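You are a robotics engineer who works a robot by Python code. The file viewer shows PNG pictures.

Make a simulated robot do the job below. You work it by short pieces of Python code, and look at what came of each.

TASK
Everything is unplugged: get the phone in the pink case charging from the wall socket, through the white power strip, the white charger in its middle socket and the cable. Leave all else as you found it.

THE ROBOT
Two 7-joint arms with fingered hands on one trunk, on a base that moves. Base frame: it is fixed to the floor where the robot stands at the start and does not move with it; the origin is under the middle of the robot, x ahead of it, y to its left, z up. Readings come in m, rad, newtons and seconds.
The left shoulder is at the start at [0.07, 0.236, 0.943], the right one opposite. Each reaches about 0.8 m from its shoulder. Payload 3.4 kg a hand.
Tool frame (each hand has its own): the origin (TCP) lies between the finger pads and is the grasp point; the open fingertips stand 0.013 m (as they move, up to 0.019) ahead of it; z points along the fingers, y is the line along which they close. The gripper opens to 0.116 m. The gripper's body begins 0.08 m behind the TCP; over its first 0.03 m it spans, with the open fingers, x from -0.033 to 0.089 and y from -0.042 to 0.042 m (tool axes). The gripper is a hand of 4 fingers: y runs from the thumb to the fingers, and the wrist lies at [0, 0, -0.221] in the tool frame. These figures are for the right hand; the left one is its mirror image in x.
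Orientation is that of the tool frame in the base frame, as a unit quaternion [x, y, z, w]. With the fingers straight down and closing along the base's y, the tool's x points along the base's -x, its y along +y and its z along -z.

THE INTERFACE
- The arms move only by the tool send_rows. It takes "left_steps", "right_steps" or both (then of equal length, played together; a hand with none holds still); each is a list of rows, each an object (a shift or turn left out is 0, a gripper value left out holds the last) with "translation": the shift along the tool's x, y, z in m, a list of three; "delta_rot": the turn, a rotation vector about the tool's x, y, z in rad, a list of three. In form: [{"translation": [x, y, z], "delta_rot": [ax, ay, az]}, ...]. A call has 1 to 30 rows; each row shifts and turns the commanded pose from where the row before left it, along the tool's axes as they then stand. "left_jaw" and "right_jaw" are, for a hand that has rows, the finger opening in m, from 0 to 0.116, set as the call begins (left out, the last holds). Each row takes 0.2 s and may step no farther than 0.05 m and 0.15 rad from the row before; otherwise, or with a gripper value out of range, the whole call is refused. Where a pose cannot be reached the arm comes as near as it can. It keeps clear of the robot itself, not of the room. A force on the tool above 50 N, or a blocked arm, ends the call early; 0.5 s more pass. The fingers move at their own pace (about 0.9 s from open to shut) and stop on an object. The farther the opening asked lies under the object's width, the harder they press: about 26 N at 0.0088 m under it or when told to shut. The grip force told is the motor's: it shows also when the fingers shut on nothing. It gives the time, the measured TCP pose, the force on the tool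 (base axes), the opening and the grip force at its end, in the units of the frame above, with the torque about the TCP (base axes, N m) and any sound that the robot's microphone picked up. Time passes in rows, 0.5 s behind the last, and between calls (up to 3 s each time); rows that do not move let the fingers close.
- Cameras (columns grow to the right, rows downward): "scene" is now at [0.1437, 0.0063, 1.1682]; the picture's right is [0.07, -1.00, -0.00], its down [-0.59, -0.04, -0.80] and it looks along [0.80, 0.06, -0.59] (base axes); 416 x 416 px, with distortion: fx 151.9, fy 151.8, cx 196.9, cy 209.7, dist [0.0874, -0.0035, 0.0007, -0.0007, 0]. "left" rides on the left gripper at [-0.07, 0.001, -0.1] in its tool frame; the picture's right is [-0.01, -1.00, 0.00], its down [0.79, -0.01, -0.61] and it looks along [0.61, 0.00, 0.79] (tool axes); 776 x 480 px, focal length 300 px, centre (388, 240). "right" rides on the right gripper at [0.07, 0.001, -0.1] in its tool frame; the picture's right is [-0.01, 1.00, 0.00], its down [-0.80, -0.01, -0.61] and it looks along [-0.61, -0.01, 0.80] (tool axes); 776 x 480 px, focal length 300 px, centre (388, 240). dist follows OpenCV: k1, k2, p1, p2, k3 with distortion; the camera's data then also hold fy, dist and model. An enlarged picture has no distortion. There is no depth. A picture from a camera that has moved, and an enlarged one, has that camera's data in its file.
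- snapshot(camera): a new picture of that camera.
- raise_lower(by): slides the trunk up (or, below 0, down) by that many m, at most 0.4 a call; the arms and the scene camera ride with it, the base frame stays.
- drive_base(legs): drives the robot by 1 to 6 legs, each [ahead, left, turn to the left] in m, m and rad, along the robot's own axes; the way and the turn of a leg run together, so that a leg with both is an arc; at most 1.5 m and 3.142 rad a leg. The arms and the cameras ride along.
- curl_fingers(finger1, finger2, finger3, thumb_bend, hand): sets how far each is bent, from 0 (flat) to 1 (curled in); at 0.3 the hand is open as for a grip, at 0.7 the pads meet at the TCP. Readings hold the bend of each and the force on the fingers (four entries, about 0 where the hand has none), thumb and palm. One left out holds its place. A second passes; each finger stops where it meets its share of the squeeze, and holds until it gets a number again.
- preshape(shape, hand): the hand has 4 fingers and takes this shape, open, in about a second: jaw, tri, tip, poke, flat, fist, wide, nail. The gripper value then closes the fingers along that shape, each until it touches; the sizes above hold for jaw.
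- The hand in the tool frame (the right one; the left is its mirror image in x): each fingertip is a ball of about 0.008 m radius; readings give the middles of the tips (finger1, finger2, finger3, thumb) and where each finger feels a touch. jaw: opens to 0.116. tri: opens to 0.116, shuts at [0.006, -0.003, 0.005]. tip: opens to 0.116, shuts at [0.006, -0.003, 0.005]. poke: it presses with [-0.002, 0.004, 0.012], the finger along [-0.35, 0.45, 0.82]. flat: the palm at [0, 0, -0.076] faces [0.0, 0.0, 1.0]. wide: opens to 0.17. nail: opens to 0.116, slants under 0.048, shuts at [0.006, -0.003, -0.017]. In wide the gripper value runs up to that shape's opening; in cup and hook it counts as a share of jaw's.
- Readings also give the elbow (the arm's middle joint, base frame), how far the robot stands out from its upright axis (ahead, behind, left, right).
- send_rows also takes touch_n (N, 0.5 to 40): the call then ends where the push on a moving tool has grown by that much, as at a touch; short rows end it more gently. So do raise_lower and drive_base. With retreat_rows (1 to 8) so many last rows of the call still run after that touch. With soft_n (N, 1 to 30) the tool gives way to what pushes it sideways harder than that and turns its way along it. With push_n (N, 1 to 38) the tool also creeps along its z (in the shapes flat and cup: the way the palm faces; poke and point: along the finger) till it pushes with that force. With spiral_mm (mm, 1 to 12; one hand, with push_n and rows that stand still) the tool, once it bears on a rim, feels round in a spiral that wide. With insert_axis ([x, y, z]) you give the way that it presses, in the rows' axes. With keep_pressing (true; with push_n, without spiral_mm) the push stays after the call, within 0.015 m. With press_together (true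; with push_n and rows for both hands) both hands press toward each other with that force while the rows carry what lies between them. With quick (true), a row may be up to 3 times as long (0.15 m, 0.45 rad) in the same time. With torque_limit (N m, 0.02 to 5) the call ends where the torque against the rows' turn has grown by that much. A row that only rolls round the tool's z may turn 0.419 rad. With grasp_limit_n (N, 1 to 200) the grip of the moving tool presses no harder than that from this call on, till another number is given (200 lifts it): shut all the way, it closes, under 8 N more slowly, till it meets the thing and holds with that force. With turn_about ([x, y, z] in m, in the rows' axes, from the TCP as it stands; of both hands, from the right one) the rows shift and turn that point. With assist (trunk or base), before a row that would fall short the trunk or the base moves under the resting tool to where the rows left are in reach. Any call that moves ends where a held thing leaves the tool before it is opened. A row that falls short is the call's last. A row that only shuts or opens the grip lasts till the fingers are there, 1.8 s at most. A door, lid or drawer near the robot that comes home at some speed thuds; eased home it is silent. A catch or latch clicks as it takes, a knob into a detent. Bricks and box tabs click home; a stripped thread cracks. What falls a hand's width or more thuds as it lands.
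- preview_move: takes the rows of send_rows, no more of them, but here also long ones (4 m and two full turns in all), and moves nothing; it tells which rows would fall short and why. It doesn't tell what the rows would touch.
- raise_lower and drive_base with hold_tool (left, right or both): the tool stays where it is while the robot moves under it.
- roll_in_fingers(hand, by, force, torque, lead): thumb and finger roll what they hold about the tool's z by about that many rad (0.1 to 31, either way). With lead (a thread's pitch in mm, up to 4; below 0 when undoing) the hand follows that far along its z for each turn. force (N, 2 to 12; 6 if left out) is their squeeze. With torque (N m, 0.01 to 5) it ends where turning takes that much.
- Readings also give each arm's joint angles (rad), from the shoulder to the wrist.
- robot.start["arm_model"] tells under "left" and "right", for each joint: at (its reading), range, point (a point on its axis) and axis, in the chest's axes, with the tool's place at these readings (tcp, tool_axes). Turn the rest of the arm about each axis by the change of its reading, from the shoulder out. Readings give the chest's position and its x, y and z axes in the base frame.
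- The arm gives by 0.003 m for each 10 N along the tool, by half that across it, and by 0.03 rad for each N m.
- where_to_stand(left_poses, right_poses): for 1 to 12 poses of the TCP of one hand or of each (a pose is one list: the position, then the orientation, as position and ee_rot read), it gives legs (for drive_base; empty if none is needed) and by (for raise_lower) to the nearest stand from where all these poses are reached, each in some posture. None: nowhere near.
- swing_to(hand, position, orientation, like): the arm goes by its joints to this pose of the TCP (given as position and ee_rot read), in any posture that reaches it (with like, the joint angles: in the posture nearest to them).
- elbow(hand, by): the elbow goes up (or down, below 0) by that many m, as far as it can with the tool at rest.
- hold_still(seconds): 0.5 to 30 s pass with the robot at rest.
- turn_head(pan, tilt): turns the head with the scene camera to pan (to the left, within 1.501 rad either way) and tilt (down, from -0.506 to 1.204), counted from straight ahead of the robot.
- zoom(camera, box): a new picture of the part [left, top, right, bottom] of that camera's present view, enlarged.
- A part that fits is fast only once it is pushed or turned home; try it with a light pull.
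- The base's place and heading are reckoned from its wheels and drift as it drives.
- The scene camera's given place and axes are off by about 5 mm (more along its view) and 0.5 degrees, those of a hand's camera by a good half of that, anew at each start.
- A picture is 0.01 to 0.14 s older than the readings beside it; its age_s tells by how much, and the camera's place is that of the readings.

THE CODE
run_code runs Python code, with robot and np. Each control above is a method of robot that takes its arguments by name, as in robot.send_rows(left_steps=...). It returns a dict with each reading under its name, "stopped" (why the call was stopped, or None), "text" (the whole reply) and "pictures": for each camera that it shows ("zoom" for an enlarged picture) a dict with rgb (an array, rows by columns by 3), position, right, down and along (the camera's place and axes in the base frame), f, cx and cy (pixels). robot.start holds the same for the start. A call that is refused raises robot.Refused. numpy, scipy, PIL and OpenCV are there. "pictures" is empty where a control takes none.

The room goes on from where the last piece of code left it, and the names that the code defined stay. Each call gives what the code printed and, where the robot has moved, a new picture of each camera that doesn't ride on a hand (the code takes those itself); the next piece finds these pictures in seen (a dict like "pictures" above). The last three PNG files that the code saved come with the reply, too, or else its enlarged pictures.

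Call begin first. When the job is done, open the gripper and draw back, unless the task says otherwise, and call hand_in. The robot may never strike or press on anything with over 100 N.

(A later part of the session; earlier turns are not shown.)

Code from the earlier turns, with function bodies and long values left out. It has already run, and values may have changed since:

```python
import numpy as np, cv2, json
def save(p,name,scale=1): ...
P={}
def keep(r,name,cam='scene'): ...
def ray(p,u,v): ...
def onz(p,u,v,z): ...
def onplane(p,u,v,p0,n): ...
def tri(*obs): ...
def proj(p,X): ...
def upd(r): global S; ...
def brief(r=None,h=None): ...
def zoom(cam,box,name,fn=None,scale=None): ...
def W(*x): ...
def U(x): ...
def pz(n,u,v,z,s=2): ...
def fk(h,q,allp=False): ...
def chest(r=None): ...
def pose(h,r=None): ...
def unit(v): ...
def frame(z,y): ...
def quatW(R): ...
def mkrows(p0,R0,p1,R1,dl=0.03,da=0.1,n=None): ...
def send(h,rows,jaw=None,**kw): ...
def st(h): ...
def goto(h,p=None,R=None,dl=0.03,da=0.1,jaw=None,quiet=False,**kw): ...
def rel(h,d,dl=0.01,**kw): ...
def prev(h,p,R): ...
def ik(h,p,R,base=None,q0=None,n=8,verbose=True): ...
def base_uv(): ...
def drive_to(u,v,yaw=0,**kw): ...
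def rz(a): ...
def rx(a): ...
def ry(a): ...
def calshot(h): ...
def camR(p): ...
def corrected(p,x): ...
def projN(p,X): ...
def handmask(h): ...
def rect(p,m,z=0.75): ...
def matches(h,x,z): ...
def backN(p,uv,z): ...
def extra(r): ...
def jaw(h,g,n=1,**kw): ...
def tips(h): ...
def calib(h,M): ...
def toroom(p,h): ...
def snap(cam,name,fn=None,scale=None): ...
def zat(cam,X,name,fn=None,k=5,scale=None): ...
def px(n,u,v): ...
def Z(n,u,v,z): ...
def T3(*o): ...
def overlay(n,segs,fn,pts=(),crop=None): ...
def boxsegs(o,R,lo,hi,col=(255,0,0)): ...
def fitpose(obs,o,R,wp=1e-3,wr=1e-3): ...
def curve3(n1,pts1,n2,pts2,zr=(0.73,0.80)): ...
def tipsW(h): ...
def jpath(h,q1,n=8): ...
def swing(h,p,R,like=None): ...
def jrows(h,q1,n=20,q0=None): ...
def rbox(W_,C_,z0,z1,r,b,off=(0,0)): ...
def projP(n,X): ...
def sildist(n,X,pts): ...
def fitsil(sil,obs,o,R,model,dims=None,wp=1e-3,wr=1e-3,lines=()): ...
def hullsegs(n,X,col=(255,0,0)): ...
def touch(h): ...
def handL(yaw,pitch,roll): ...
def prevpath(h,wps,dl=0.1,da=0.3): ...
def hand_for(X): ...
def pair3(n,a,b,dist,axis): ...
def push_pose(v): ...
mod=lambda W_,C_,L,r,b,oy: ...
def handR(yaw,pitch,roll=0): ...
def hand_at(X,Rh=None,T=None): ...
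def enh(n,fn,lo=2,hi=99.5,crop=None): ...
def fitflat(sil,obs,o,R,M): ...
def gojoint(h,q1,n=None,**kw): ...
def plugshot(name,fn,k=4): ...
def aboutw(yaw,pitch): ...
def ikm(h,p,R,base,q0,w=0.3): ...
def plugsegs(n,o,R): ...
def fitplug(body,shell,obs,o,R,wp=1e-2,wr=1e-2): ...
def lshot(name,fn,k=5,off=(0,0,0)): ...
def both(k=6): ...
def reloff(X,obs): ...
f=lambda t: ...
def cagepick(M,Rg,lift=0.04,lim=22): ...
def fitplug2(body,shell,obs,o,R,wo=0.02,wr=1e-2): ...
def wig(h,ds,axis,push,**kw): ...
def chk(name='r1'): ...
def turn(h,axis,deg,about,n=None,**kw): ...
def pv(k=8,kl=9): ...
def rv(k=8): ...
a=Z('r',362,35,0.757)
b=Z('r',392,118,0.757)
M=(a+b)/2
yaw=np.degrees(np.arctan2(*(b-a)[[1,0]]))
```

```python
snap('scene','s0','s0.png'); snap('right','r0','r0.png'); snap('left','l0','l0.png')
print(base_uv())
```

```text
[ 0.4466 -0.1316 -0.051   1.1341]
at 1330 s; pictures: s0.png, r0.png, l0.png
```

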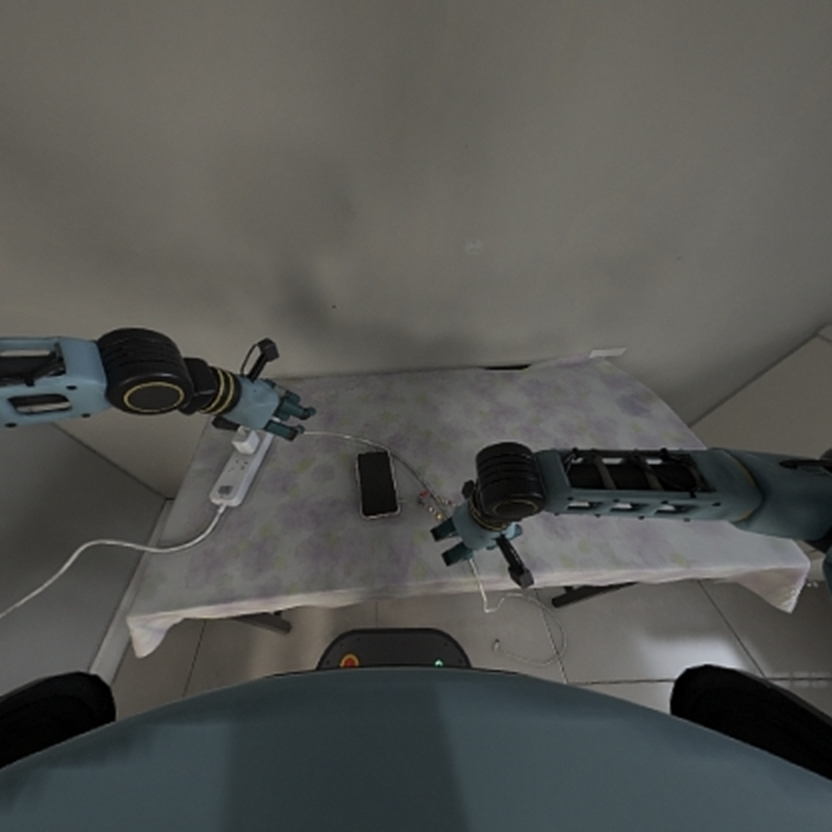

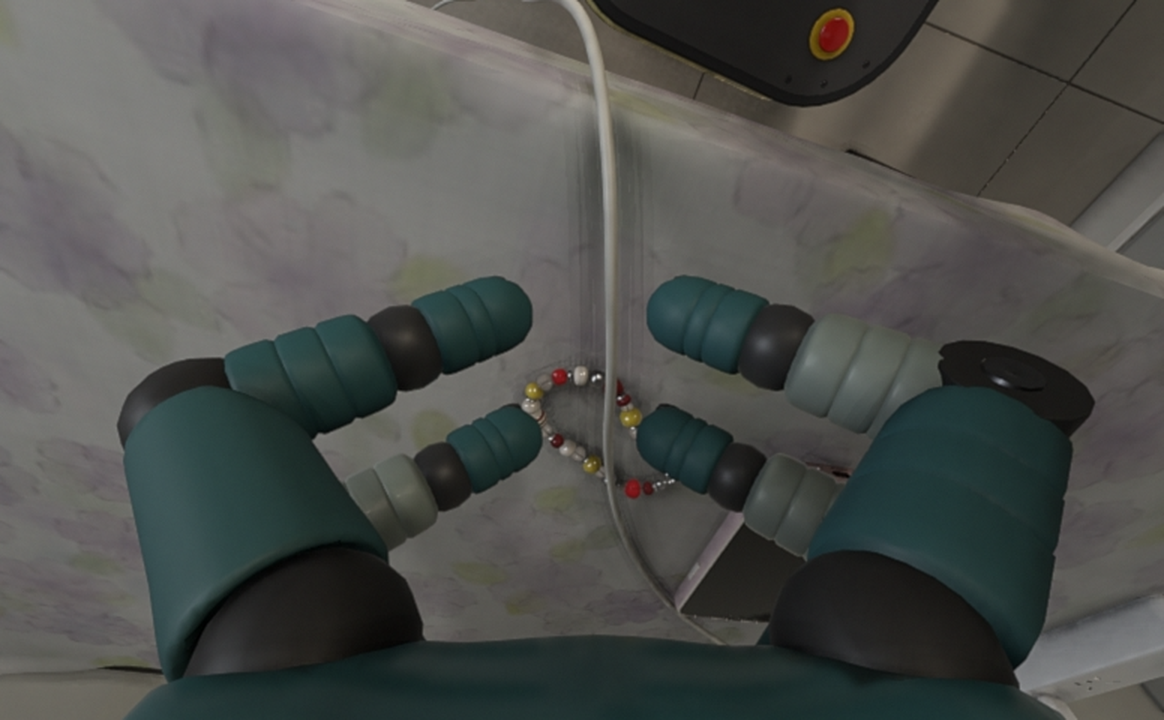

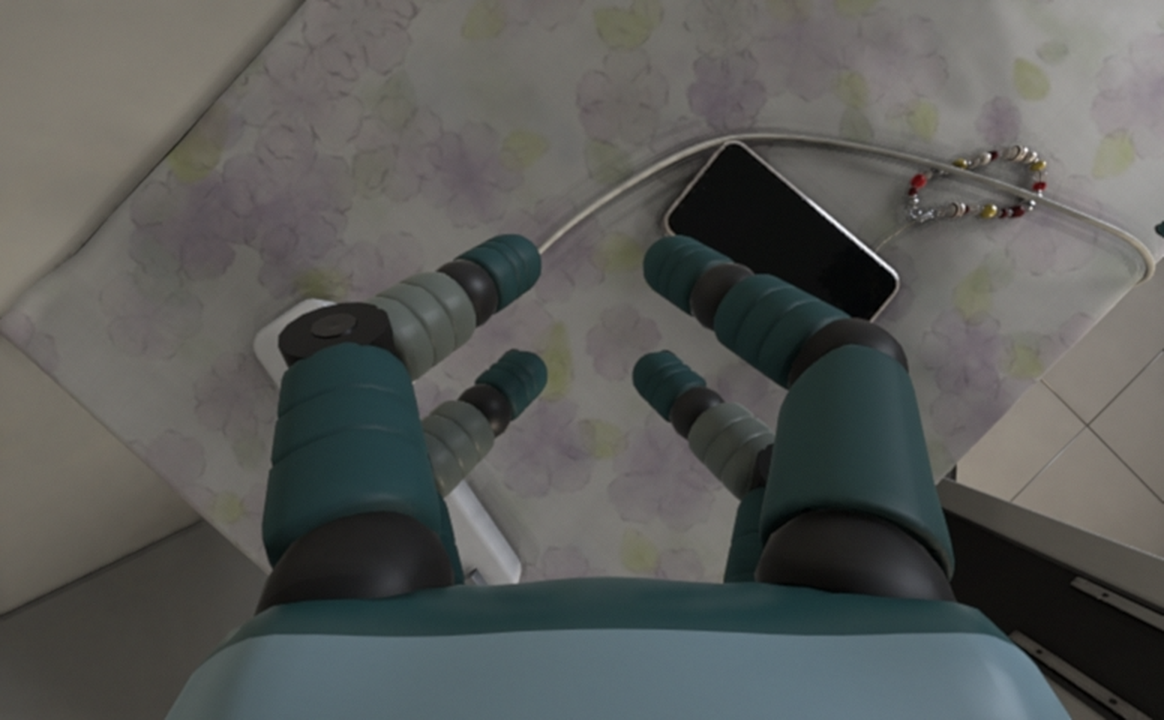

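```python
for uv in [(600,100),(607,160),(609,220),(609,280),(609,340),(609,400),(611,480)]:
    print(uv,Z('r0',*uv,0.756).round(4), Z('r0',*uv,0.762).round(4))
for uv in [(960,173),(1040,200),(1100,225),(1140,248)]:
    print('l',uv,Z('l0',*uv,0.756).round(4), Z('l0',*uv,0.762).round(4))
zat('scene',[0.62,-0.45,0.0],'sz','sz.png',k=4)
for uv in [(488,610),(497,643),(562,635),(540,603)]:
    print('floor',Z('s0',*uv,0.002).round(3))
```

```text
(600, 100) [ 0.6823 -0.2856  0.756 ] [ 0.6816 -0.286   0.762 ]
(607, 160) [ 0.6959 -0.2787  0.756 ] [ 0.6946 -0.2794  0.762 ]
(609, 220) [ 0.7122 -0.2721  0.756 ] [ 0.7102 -0.2731  0.762 ]
(609, 280) [ 0.7317 -0.2651  0.756 ] [ 0.7288 -0.2664  0.762 ]
(609, 340) [ 0.7549 -0.2566  0.756 ] [ 0.7511 -0.2583  0.762 ]
(609, 400) [ 0.7833 -0.2463  0.756 ] [ 0.7782 -0.2484  0.762 ]
(611, 480) [ 0.832  -0.2275  0.756 ] [ 0.8248 -0.2304  0.762 ]
l (960, 173) [ 0.8244 -0.2311  0.756 ] [ 0.8263 -0.2259  0.762 ]
l (1040, 200) [ 0.7746 -0.2573  0.756 ] [ 0.7776 -0.2516  0.762 ]
l (1100, 225) [ 0.7347 -0.2751  0.756 ] [ 0.7385 -0.269   0.762 ]
l (1140, 248) [ 0.7048 -0.2843  0.756 ] [ 0.7092 -0.278   0.762 ]
floor [ 0.733 -0.485  0.002]
floor [ 0.641 -0.491  0.002]
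floor [ 0.66  -0.719  0.002]
floor [ 0.751 -0.679  0.002]
at 1330 s; pictures: sz.png
```

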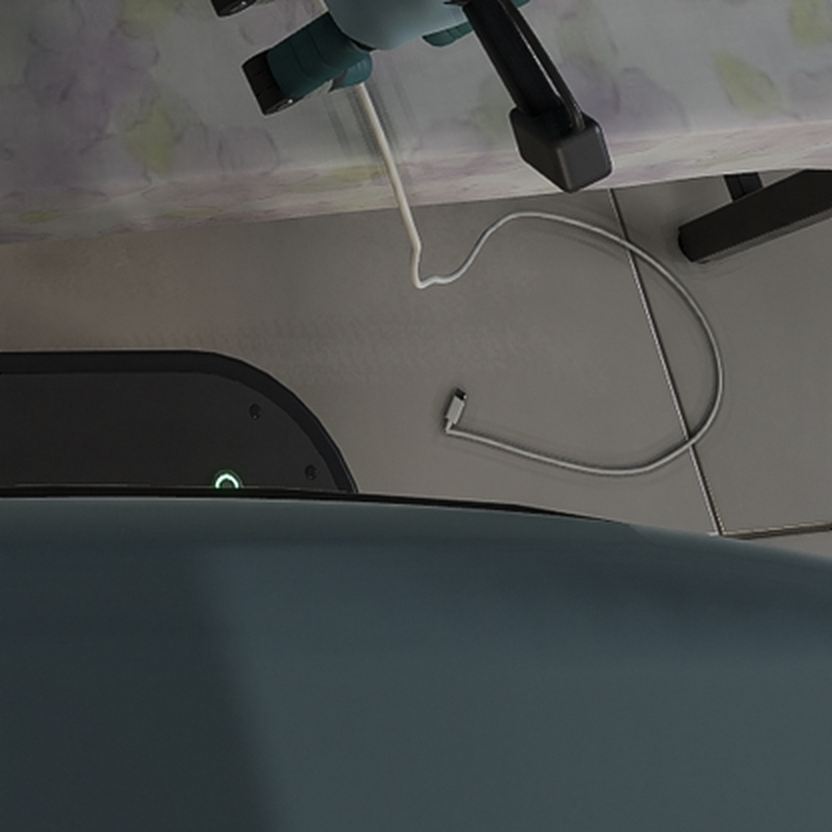

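```python
Rg=handR(20,90,180)
cagepick((0.7285,-0.2672),Rg,lift=0.03)
chk('r1'); snap('left','l0','l0.png')
```

```text
STOPPED: stopped in row 5 (right hand): the force on the tool changed by as much as was asked; the commanded pose now lies on the row's line, as far along as the tool got
  >> stopped in row 5 (right hand): the force on the tool changed by as much as was asked; the commanded pose now lies on the row's line, as far along as the tool got
right p [ 0.7298 -0.2666  0.7426] z [ 0.     0.006 -1.   ] y [-0.337  0.941  0.006] F [0.8 0.3 0.6] T [-0.01  0.02 -0.01] gap 0.0195 gf 0.0 ff [0.1, 0.0, 0.0, 0.1, 0.1, 0.0] j [1.054, 0.841, -1.719, 2.278, 0.953, -1.403, -0.447]
right p [ 0.7287 -0.2659  0.7704] z [ 0.     0.006 -1.   ] y [-0.337  0.941  0.006] F [ 0.7 -0.4 -0.4] T [ 0.01  0.04 -0.03] gap 0.0 gf 22.2 ff [0.0, 0.1, 0.0, 0.0, 0.0, 0.0] j [1.094, 0.864, -1.672, 2.34, 1.021, -1.459, -0.436]
[]
at 1341 s; pictures: scene, r0.png, r1.png, l0.png
```

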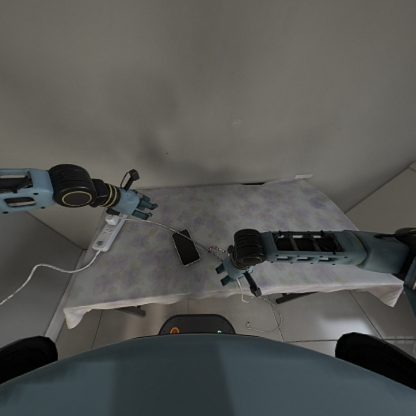

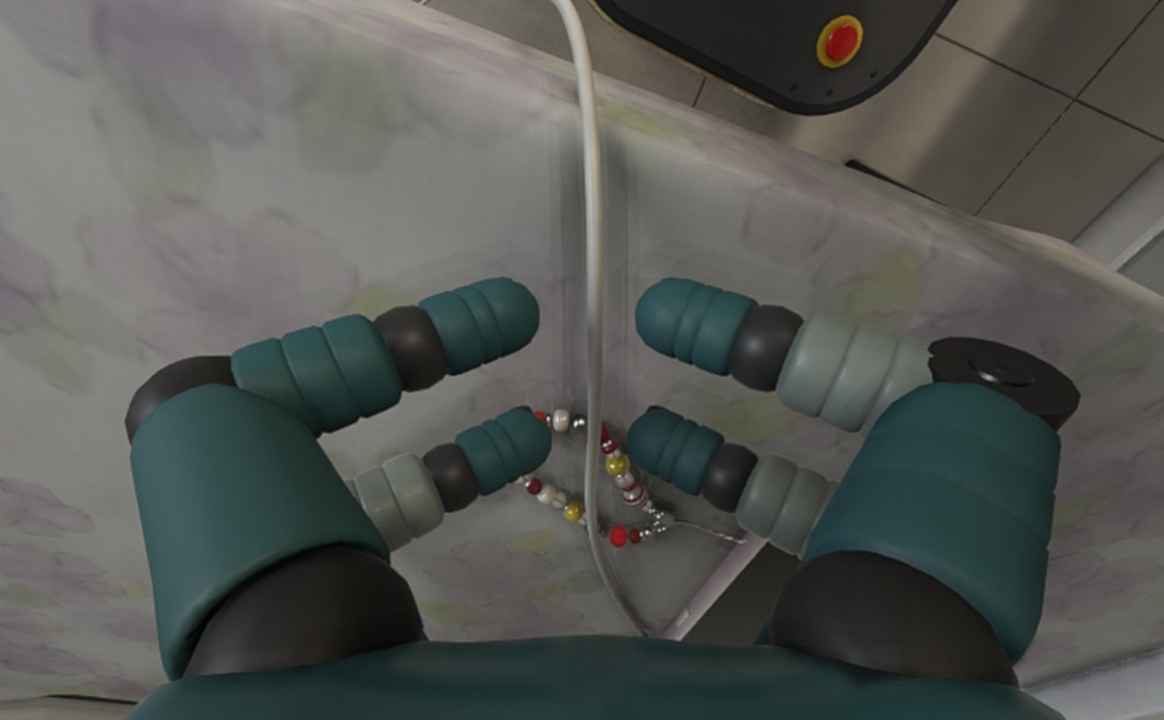

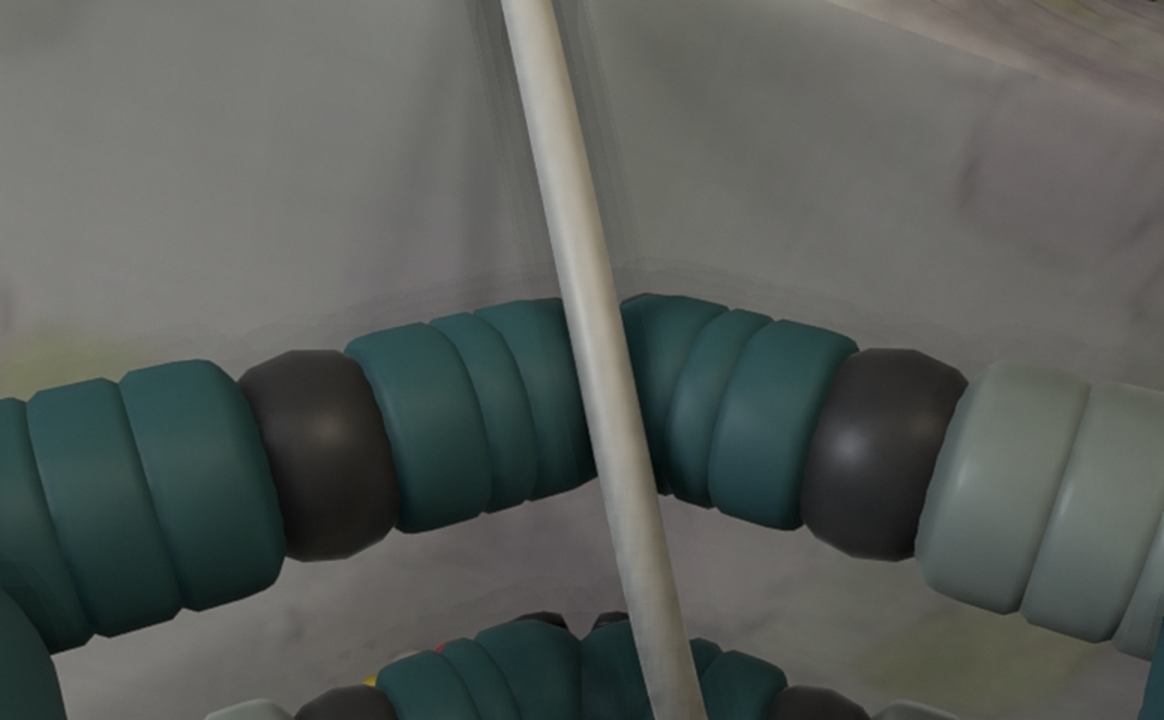

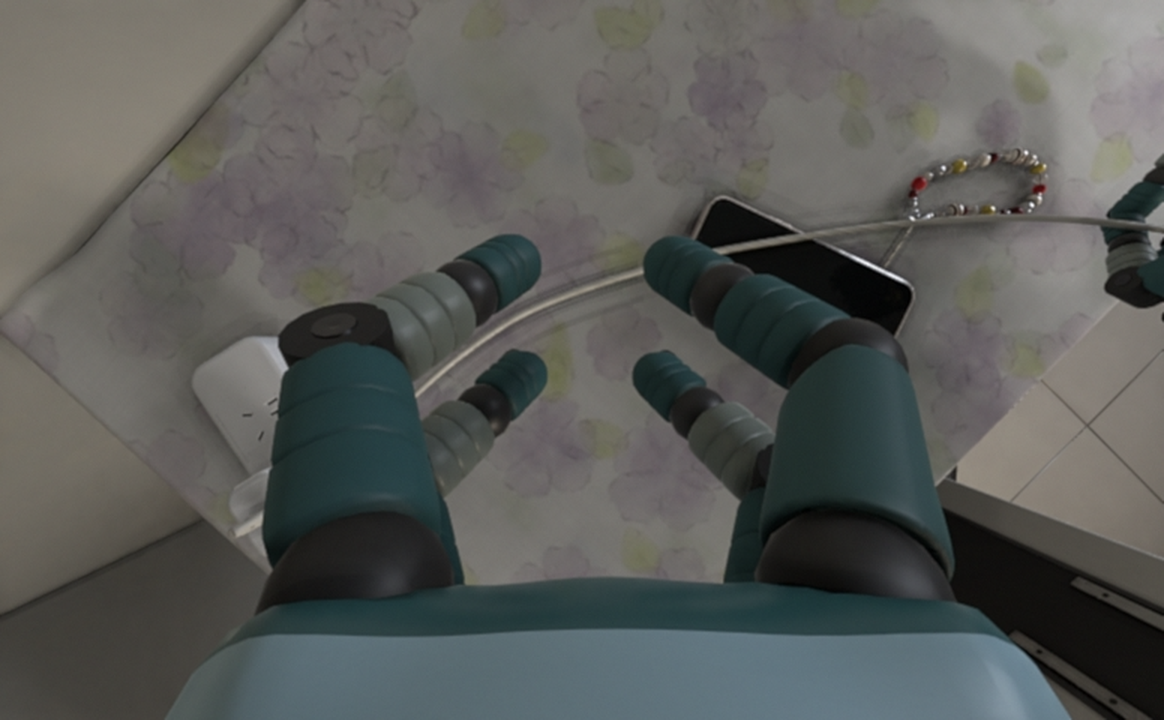

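```python
snap('scene','s0','s0.png')
zat('scene',[0.93,0.16,0.79],'sa','sa.png',k=5)
zat('scene',[0.86,-0.12,0.76],'sb','sb.png',k=5)
```

```text
at 1341 s; pictures: s0.png, sa.png, sb.png
```

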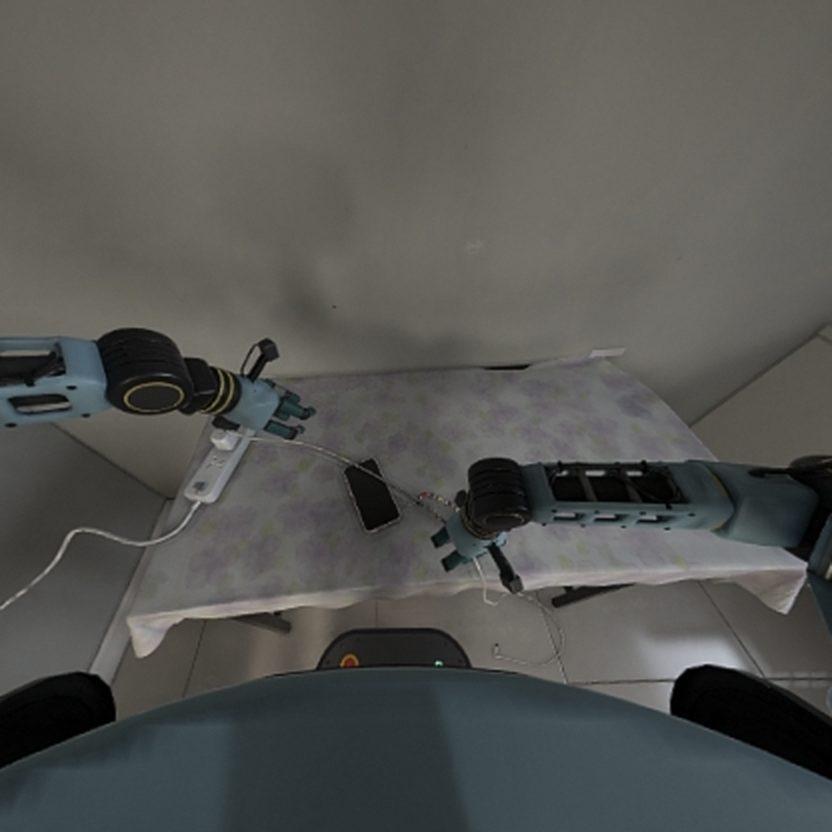

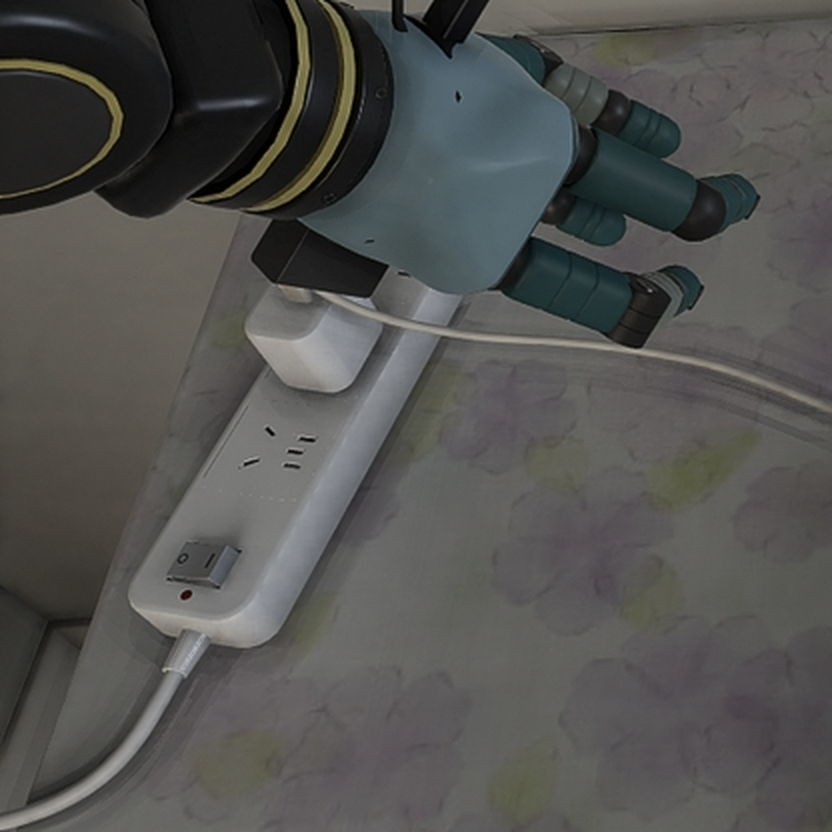

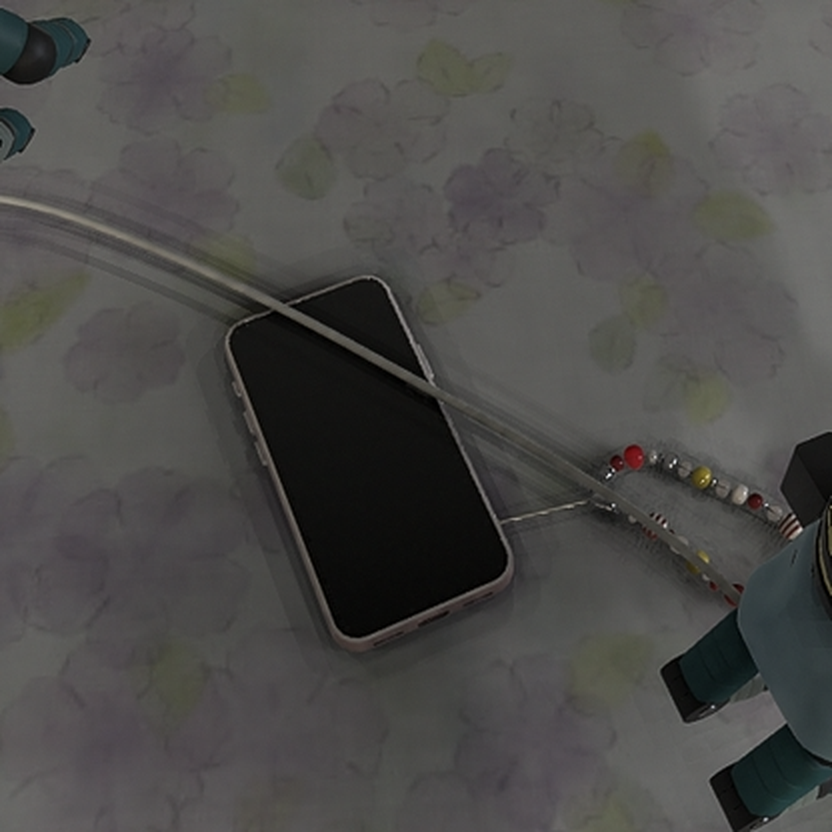

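```python
print('strip top corners', Z('sa',133,595,0.781).round(3), Z('sa',245,622,0.781).round(3), 'rocker',Z('sa',204,562,0.783).round(3),'LED',Z('sa',187,595,0.781).round(3), 'far right top',Z('sa',425,292,0.781).round(3))
print('charger top',Z('sa',300,312,0.822).round(3))
print('table left edge',Z('sa',120,540,0.751).round(3),Z('sa',210,290,0.751).round(3))
pc=[Z('sb',*c,0.762) for c in [(222,325),(382,270),(518,572),(345,650)]]
print(np.round(pc,4)); d=(pc[0]+pc[1]-pc[2]-pc[3]); print('yaw',np.degrees(np.arctan2(d[1],d[0])),'centre',np.mean(pc,0))
print([k for k in P.keys()])
p0=toroom(robot.start['pictures']['scene'],'scene'); p0['s']=2; P['start']=p0; save(p0,'start.png',2)
```

```text
strip top corners [0.86  0.249 0.781] [0.846 0.202 0.781] rocker [0.872 0.225 0.783] LED [0.859 0.228 0.781] far right top [1.002 0.172 0.781]
charger top [0.963 0.198 0.822]
table left edge [0.9   0.284 0.751] [1.031 0.29  0.751]
[[ 0.9063 -0.0397  0.762 ]
 [ 0.9304 -0.1078  0.762 ]
 [ 0.7939 -0.1589  0.762 ]
 [ 0.7675 -0.0931  0.762 ]]
yaw 20.772033268584526 centre [ 0.8495 -0.0999  0.762 ]
['s0', 'r0', 'sock0', 'tab0', 'sR', 'sL', 'rz0', 's1', 'r1', 'z1', 'z2', 'z3', 'l1', 'l2', 'r2', 's2', 'plugA', 'usb1A', 'tmp', 'sw1_full', 'sw1', 'mid1_full', 'mid1', 'ch1_full', 'ch1', 'pl1_full', 'pl1', 'pl2_full', 'pl2', 'pl3_full', 'pl3', 'c1', 'c1s_full', 'c1s', 'c2_full', 'c2', 'c3_full', 'c3', 'g1_full', 'g1', 'g2_full', 'g2', 'g3_full', 'g3', 'g3s_full', 'g3s', 'g4s_full', 'g4s', 'g4_full', 'g4', 'g4l', 'h1_full', 'h1', 'h2_full', 'h2', 's3', 'h3', 'h4_full', 'h4', 'h5_full', 'h5', 'h6', 'h7_full', 'h7', 'h8_full', 'h8', 'h3_full', 'k1_full', 'k1', 'k2_full', 'k2', 'w1_full', 'w1', 'w2_full', 'w2', 'v1', 'v2_full', 'v2', 'v3_full', 'v3', 'w3_full', 'w3', 'w4_full', 'w4', 'w5_full',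 'w5', 'w6_full', 'w6', 'w7_full', 'w7', 'w8', 'w9_full', 'w9', 'c0', 'c1_full', 'c4_full', 'c4', 'c5_full', 'c5', 'c6_full', 'c6', 'm0', 'm1_full', 'm1', 'm2_full', 'm2', 'c7_full', 'c7', 'c8_full', 'c8', 'r', 'l', 's', 'z0_full', 'z0', 'z1_full', 'zs_full', 'zs', 'z2_full', 'z3_full', 'z4_full', 'z4', 'ze2_full', 'ze2', 'ze1_full', 'ze1', 'e2a_full', 'e2a', 'zr_full', 'zr', 'e2b_full', 'e2b', 'e2c_full', 'e2c', 'e2d_full', 'e2d', 'e2e_full', 'e2e', 'e2f_full', 'e2f', 'pa_full', 'pa', 'pb_full', 'pb', 'ga_full', 'ga', 'gb_full', 'gb', 'ra', 'rb', 'ha_full', 'ha', 'hb_full', 'hb', 'hc_full', 'hc', 'hd_full', 'hd', 'he_full', 'he', 'hf_full', 'hf', 'ra_full', 'la_full', 'la', 'l0', 'lb_full', 'lb', 'rb_full', 'l0_full', 'l1_full', 'r1_full', 'l_full', 'r0_full', 'p1_full', 'p1', 'la0', 'ra0', 's1_full', 'sz_full', 'sz', 'sa_full', 'sa', 'sb_full', 'sb']
at 1341 s; pictures: start.png
```

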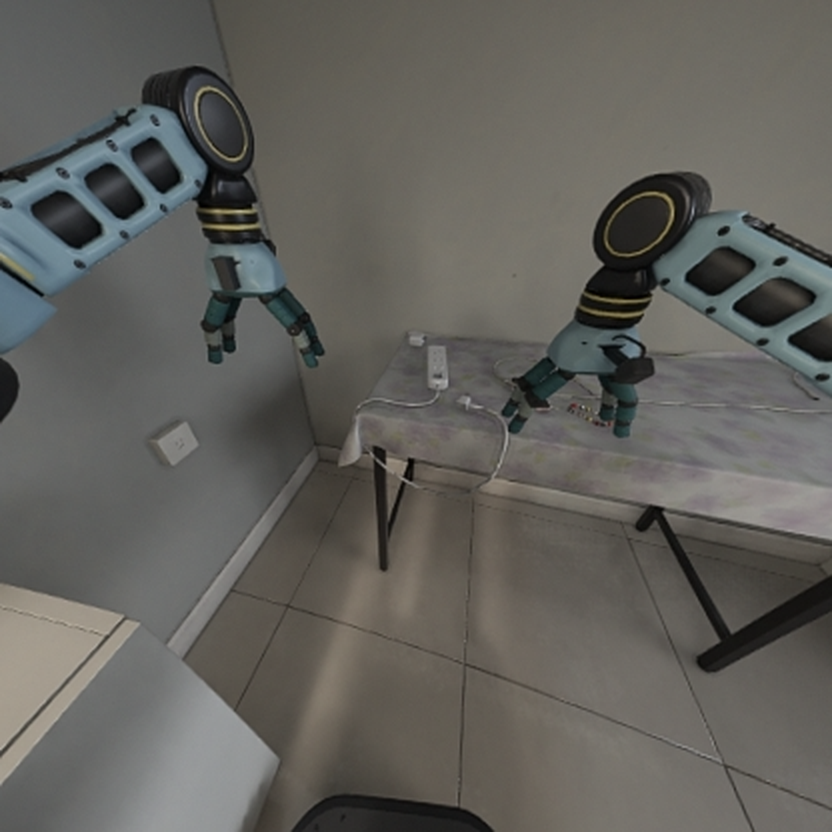

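```python
print('start strip', [Z('start',*c,0.781).round(3) for c in [(428,346),(446,346),(428,384),(448,384)]])
r=upd(robot.hold_still(seconds=3)); st('right')
zat('scene',[0.93,0.16,0.79],'sa','sa.png',k=5)
import glob,os
print(os.getcwd())
```

```text
start strip [array([1.054, 0.17 , 0.781]), array([1.069, 0.115, 0.781]), array([0.817, 0.128, 0.781]), array([0.83 , 0.079, 0.781])]
right p [ 0.7287 -0.2661  0.7703] z [ 0.     0.006 -1.   ] y [-0.337  0.941  0.006] F [-0.4 -0.2 -0.7] T [-0.02 -0.02  0.01] gap 0.0 gf 22.0 ff [0.0, 0.0, 0.1, 0.0, 0.1, 0.0] j [1.094, 0.864, -1.672, 2.34, 1.021, -1.459, -0.436]
/workdir/runs/start0
at 1344 s; pictures: scene, sa.png
```

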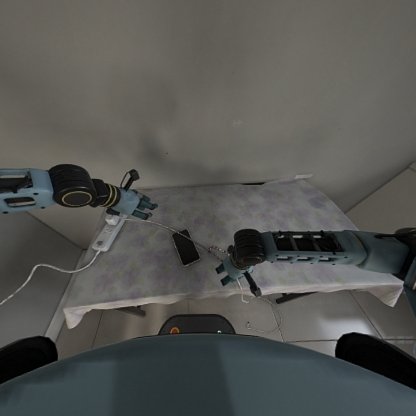

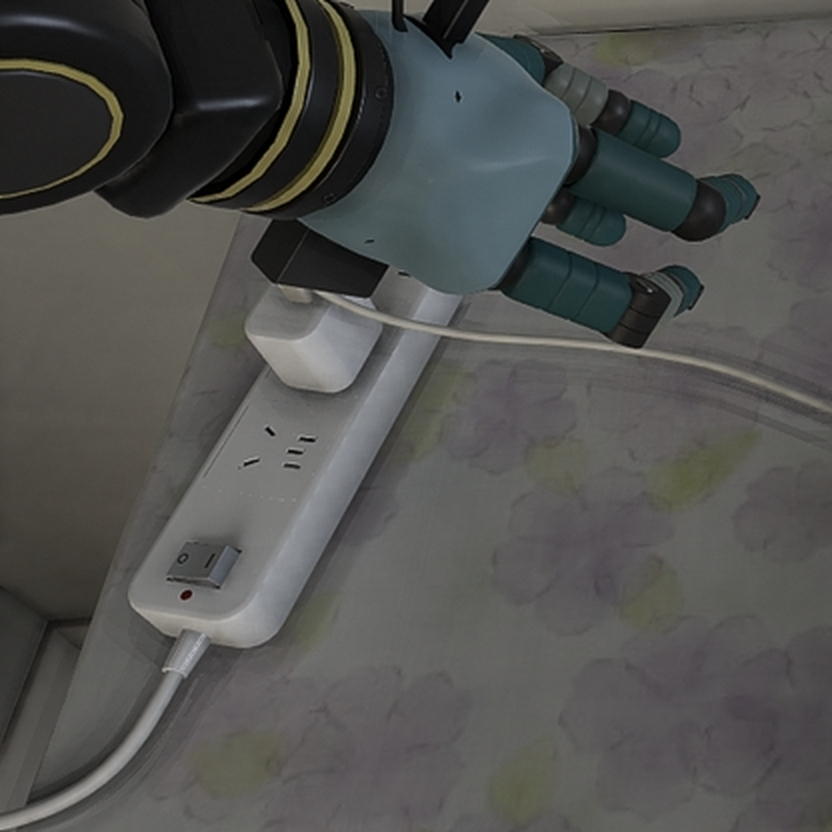

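```python
upd(robot.turn_head(pan=0.9,tilt=0.85)); snap('scene','s1','s1.png')
zat('scene',[0.68,0.5,0.55],'sa','sa.png',k=2.2)
```

```text
at 1345 s; pictures: scene, s1.png, sa.png
```

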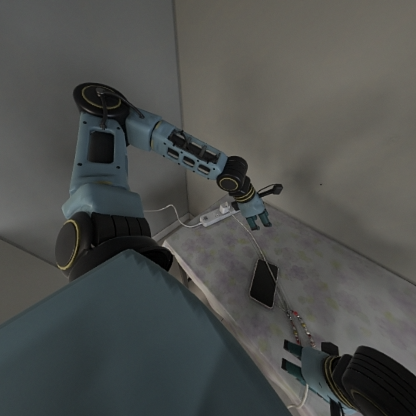

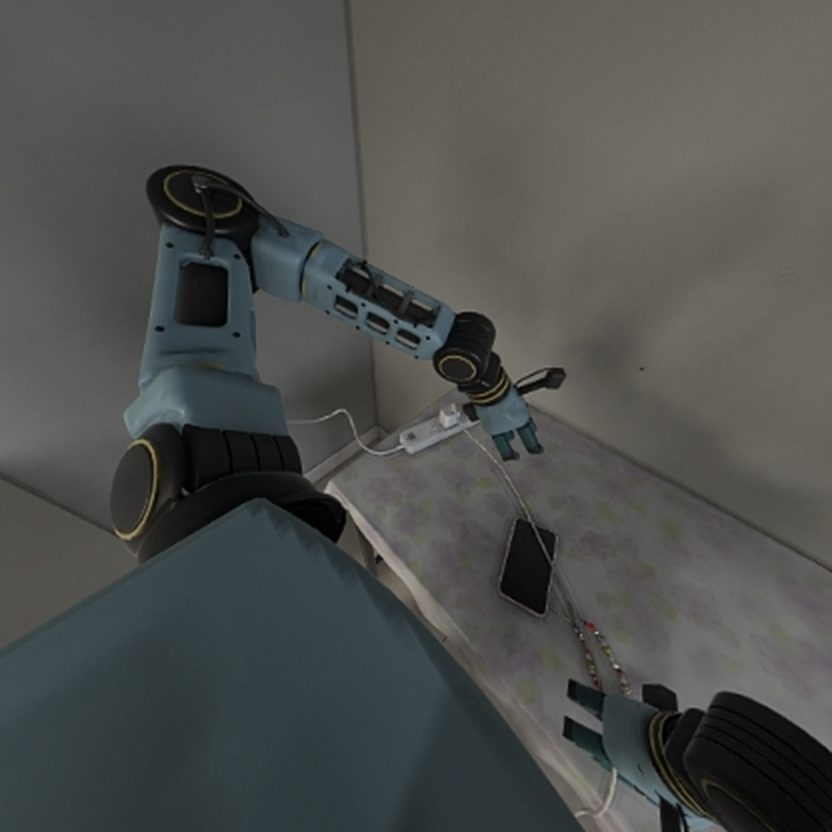

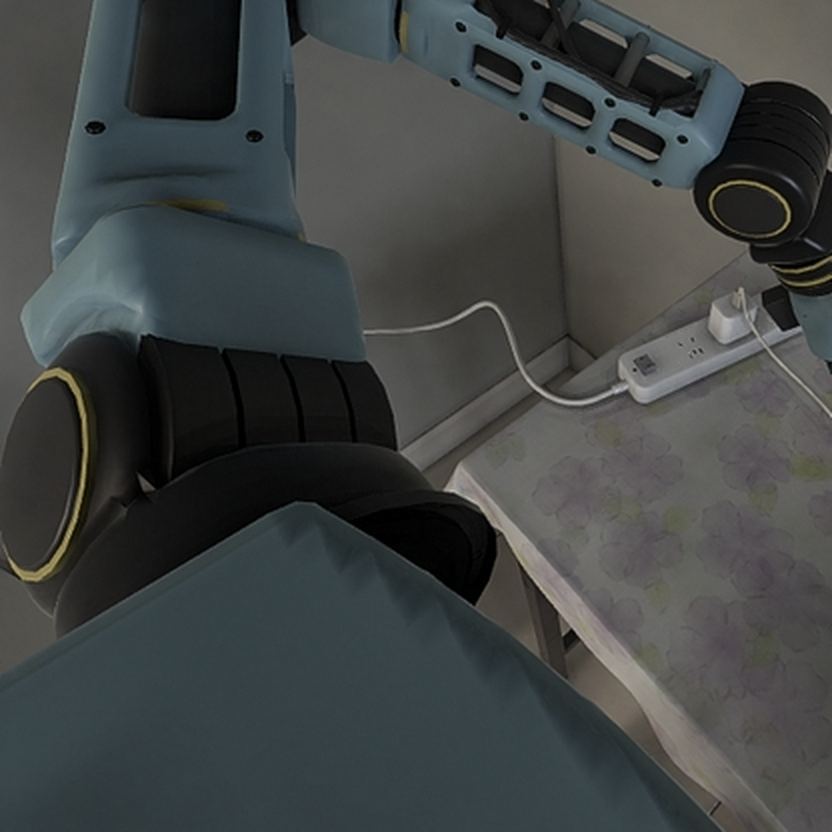

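```python
b=base_uv(); print(b)
B=(b[0],b[1],b[2],1.42)
for roll in (0,180):
  for pitch in (65,75):
    for p,yaw in (((0.892,0.216,0.773),-14),((0.871,0.111,0.773),10)):
        print('L',roll,pitch,p); ik('left',p,handL(yaw,pitch,roll),base=B,n=8)
for p,R in (((0.729,-0.266,0.77),handR(20,90,180)),((0.68,-0.4,1.0),handR(50,90,180)),((0.68,-0.75,1.35),handR(70,90,180)),((0.68,-0.85,1.4),handR(70,90,180))):
    print('R',p); ik('right',p,R,base=B,n=8)
```

```text
[ 0.4466 -0.1316 -0.051   1.1341]
L 0 65 (0.892, 0.216, 0.773)
  margin 0.89 [ 0.1   0.56 -0.5   0.92  0.91 -0.45  1.23] elbow [0.58 0.23 1.18]
  margin 0.37 [ 0.82  0.7  -2.19  0.92  2.26  0.09  1.17] elbow [0.69 0.25 1.26]
  margin 0.40 [ 0.14  0.    0.64  0.92  0.35 -0.77  0.51] elbow [0.59 0.12 1.15]
  margin 0.21 [ 0.43 -0.19  1.36  0.92 -0.04 -0.82  0.07] elbow [0.65 0.07 1.17]
  margin 0.80 [ 0.37  0.75 -1.23  0.92 -2.06  0.23 -1.49] elbow [0.62 0.26 1.22]
L 0 65 (0.871, 0.111, 0.773)
  margin 0.00 [ 0.98 -0.4   2.46  1.16 -0.01 -0.43 -0.59] elbow [0.72 0.   1.26]
  margin 0.53 [-0.09  0.13 -0.16  1.17 -0.1  -0.66  2.06] elbow [0.53 0.13 1.15]
L 0 75 (0.892, 0.216, 0.773)
  margin 0.82 [ 0.25  0.58 -0.69  0.86  0.9  -0.62  1.38] elbow [0.61 0.23 1.2 ]
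  margin 0.35 [ 0.28 -0.05  0.78  0.86 -0.02 -0.88  0.62] elbow [0.62 0.1  1.16]
  margin 0.12 [ 0.52 -0.17  1.38  0.85  2.74  0.83 -2.84] elbow [0.67 0.07 1.19]
  margin 0.82 [ 0.56  0.72 -1.46  0.86 -1.86  0.4  -1.52] elbow [0.66 0.25 1.23]
L 0 75 (0.871, 0.111, 0.773)
  margin 0.00 [ 0.99 -0.4   2.38  1.11 -0.7  -0.35  0.12] elbow [0.73 0.   1.26]
  margin 0.59 [ 0.02  0.19 -0.24  1.11  0.09 -0.85  2.01] elbow [0.56 0.14 1.15]
  margin 0.00 [ 0.08 -0.27  0.5   1.11  2.86  0.81 -1.7 ] elbow [0.57 0.04 1.16]
  margin 0.32 [ 0.64  0.61 -1.67  1.11 -2.54  0.62 -0.23] elbow [0.67 0.23 1.23]
L 180 65 (0.892, 0.216, 0.773)
  margin 0.89 [ 0.34  0.74 -1.16  0.92  1.07 -0.25 -1.52] elbow [0.62 0.26 1.22]
  margin 0.83 [ 0.04  0.43 -0.21  0.92  0.8  -0.55 -2.08] elbow [0.57 0.21 1.17]
  margin 0.79 [ 0.29  0.72 -1.05  0.92 -2.08  0.28  1.54] elbow [0.61 0.26 1.21]
L 180 65 (0.871, 0.111, 0.773)
  margin 0.94 [ 0.17  0.54 -0.96  1.17  0.06 -0.67 -0.37] elbow [0.59 0.22 1.18]
L 180 75 (0.892, 0.216, 0.773)
  margin 0.82 [ 0.53  0.71 -1.4   0.86 -1.89  0.42  1.61] elbow [0.65 0.25 1.23]
  margin 0.62 [ 0.15  0.22  0.17  0.86  0.38 -0.83 -2.17] elbow [0.6  0.16 1.16]
  margin 0.27 [ 0.82 -0.13  2.06  0.86  2.34  0.67 -0.03] elbow [0.72 0.08 1.22]
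L 180 75 (0.871, 0.111, 0.773)
  margin 0.93 [ 0.26  0.53 -0.96  1.11  0.4  -0.76 -0.64] elbow [0.61 0.21 1.19]
  margin 0.00 [ 0.99 -0.4   2.36  1.1  -0.71 -0.36 -3.  ] elbow [0.73 0.   1.26]
  margin 0.15 [ 0.3   0.55 -1.04  1.11 -2.72  0.75  2.55] elbow [0.62 0.22 1.19]
  margin 0.00 [ 0.99 -0.4   2.37  1.11  2.44  0.36  0.13] elbow [0.73 0.   1.26]
  margin 0.10 [ 0.98  0.47 -2.35  1.11 -2.43  0.43 -2.9 ] elbow [0.73 0.2  1.26]
R (0.729, -0.266, 0.77)
  margin 0.80 [ 0.24  0.4  -1.21  1.28  0.44 -1.04 -0.99] elbow [ 0.57 -0.46  1.17]
  margin 0.33 [ 0.48  0.44 -1.58  1.28 -2.53  0.94  2.35] elbow [ 0.62 -0.47  1.19]
R (0.68, -0.4, 1.0)
  margin 0.13 [ 0.35  1.35 -1.17  2.38  0.8  -1.22 -1.38] elbow [ 0.53 -0.63  1.34]
  margin 0.13 [ 0.39  1.36 -1.22  2.38 -2.34  1.21  1.77] elbow [ 0.53 -0.63  1.35]
R (0.68, -0.75, 1.35)
  margin 0.36 [ 0.65  2.21 -0.73  1.59 -1.08  1.59 -0.09] elbow [ 0.42 -0.6   1.55]
  margin 0.54 [ 2.23  0.14  1.58  1.59  0.91  1.47 -1.39] elbow [ 0.71 -0.45  1.59]
R (0.68, -0.85, 1.4)
  margin 0.32 [ 0.03  2.18 -0.49  0.85 -0.83  1.68 -0.55] elbow [ 0.51 -0.6   1.57]
  margin 0.33 [ 2.34  0.58  1.55  0.85  0.82  1.68 -1.18] elbow [ 0.65 -0.55  1.57]
at 1345 s; pictures: none, as the robot has not moved
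```

```python
upd(robot.turn_head(pan=0.0,tilt=1.0))
r=upd(robot.raise_lower(by=0.27,hold_tool='right')); extra(r); st('right'); st('left'); print(base_uv())
sol=ik('left',(0.86,0.225,0.93),handL(-14,70,180),q0=[0.34,0.74,-1.16,0.92,1.07,-0.25,-1.52])
snap('scene','s0','s0.png')
```

```text
right p [ 0.7282 -0.2661  0.7712] z [ 0.     0.006 -1.   ] y [-0.337  0.941  0.006] F [ 0.9 -0.1 -0.6] T [-0.02 -0.01  0.02] gap 0.0 gf 21.5 ff [0.0, 0.0, 0.1, 0.0, 0.0, 0.1] j [0.695, 0.485, -1.878, 1.412, 0.707, -0.874, -0.574]
left p [0.9193 0.0194 1.1989] z [ 0.405 -0.404 -0.82 ] y [ 0.706  0.709 -0.001] F [1.  1.  0.3] T [-0.02  0.03 -0.02] gap 0.026 gf 0.0 ff [0.0, 0.0, 0.1, 0.0, 0.1, 0.0] j [-0.792, 2.028, 0.641, 2.255, 1.477, -0.63, 1.939]
[ 0.4466 -0.1316 -0.051   1.4033]
  margin 0.67 [ 0.21  1.33 -0.95  1.84  0.86 -0.66 -1.05] elbow [0.57 0.36 1.32]
  margin 0.57 [-0.08  1.25 -0.59  1.84 -2.29  0.74  1.98] elbow [0.55 0.36 1.3 ]
  margin 0.67 [-0.33  0.48  0.16  1.84  0.59 -1.22 -1.8 ] elbow [0.48 0.24 1.17]
  margin 0.04 [ 1.58 -0.18  2.52  1.84  2.33  0.87 -0.76] elbow [0.8  0.06 1.38]
at 1351 s; pictures: scene, s0.png
```

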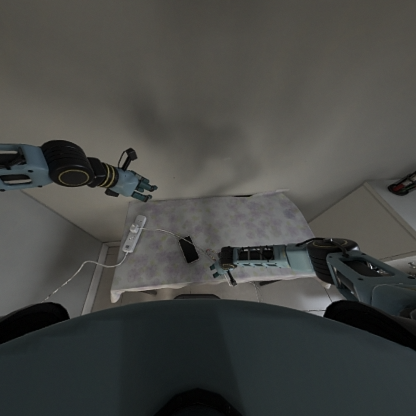

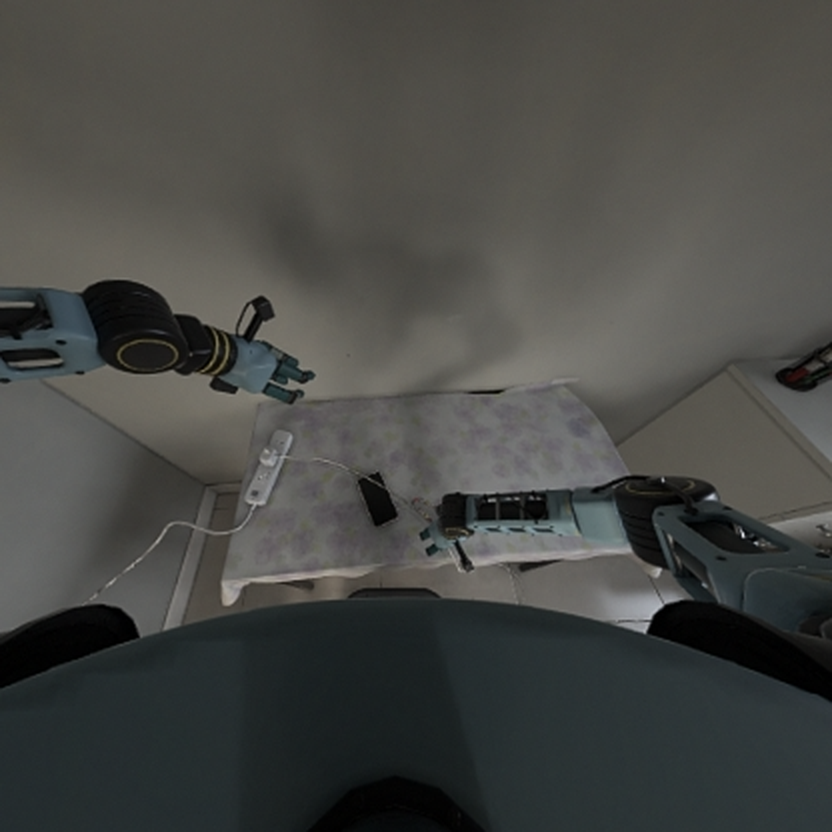

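```python
RL=handL(-14,70,180)
r=swing('left',np.array([0.85,0.226,0.97]),RL,like=[0.21,1.33,-0.95,1.84,0.86,-0.66,-1.05])
goto('left',(0.862,0.224,0.87),RL,jaw=0.09)
st('right')
snap('left','l0','l0.png'); zat('scene',[0.93,0.16,0.79],'sa','sa.png',k=5)
```

```text
left p [0.8501 0.2255 0.97  ] z [ 0.331 -0.085 -0.94 ] y [-0.24  -0.971  0.003] F [ 0.4 -1.1 -0.2] T [ 0.    0.05 -0.02] gap 0.0261 gf 0.0 ff [0.0, 0.1, 0.0, 0.1, 0.1, 0.1] j [0.222, 1.482, -0.949, 1.995, 0.904, -0.658, -0.995]
left p [0.8628 0.2254 0.8697] z [ 0.331 -0.078 -0.94 ] y [-0.241 -0.971 -0.005] F [0.6 0.7 0.2] T [-0.01 -0.01 -0.02] gap 0.0914 gf 0.0 ff [0.0, 0.1, 0.0, 0.1, 0.0, 0.1] j [0.213, 1.162, -1.007, 1.63, 0.792, -0.578, -1.101]
   err [ 0.0008  0.0014 -0.0003] [0.005 0.001 0.001]
right p [ 0.7284 -0.2661  0.7717] z [ 0.001  0.004 -1.   ] y [-0.337  0.941  0.004] F [-0.5  0.  -0.6] T [ 0.02 -0.01 -0.04] gap 0.0 gf 22.1 ff [0.1, 0.0, 0.0, 0.0, 0.0, 0.0] j [0.698, 0.485, -1.883, 1.412, 0.709, -0.874, -0.571]
at 1356 s; pictures: scene, l0.png, sa.png
```

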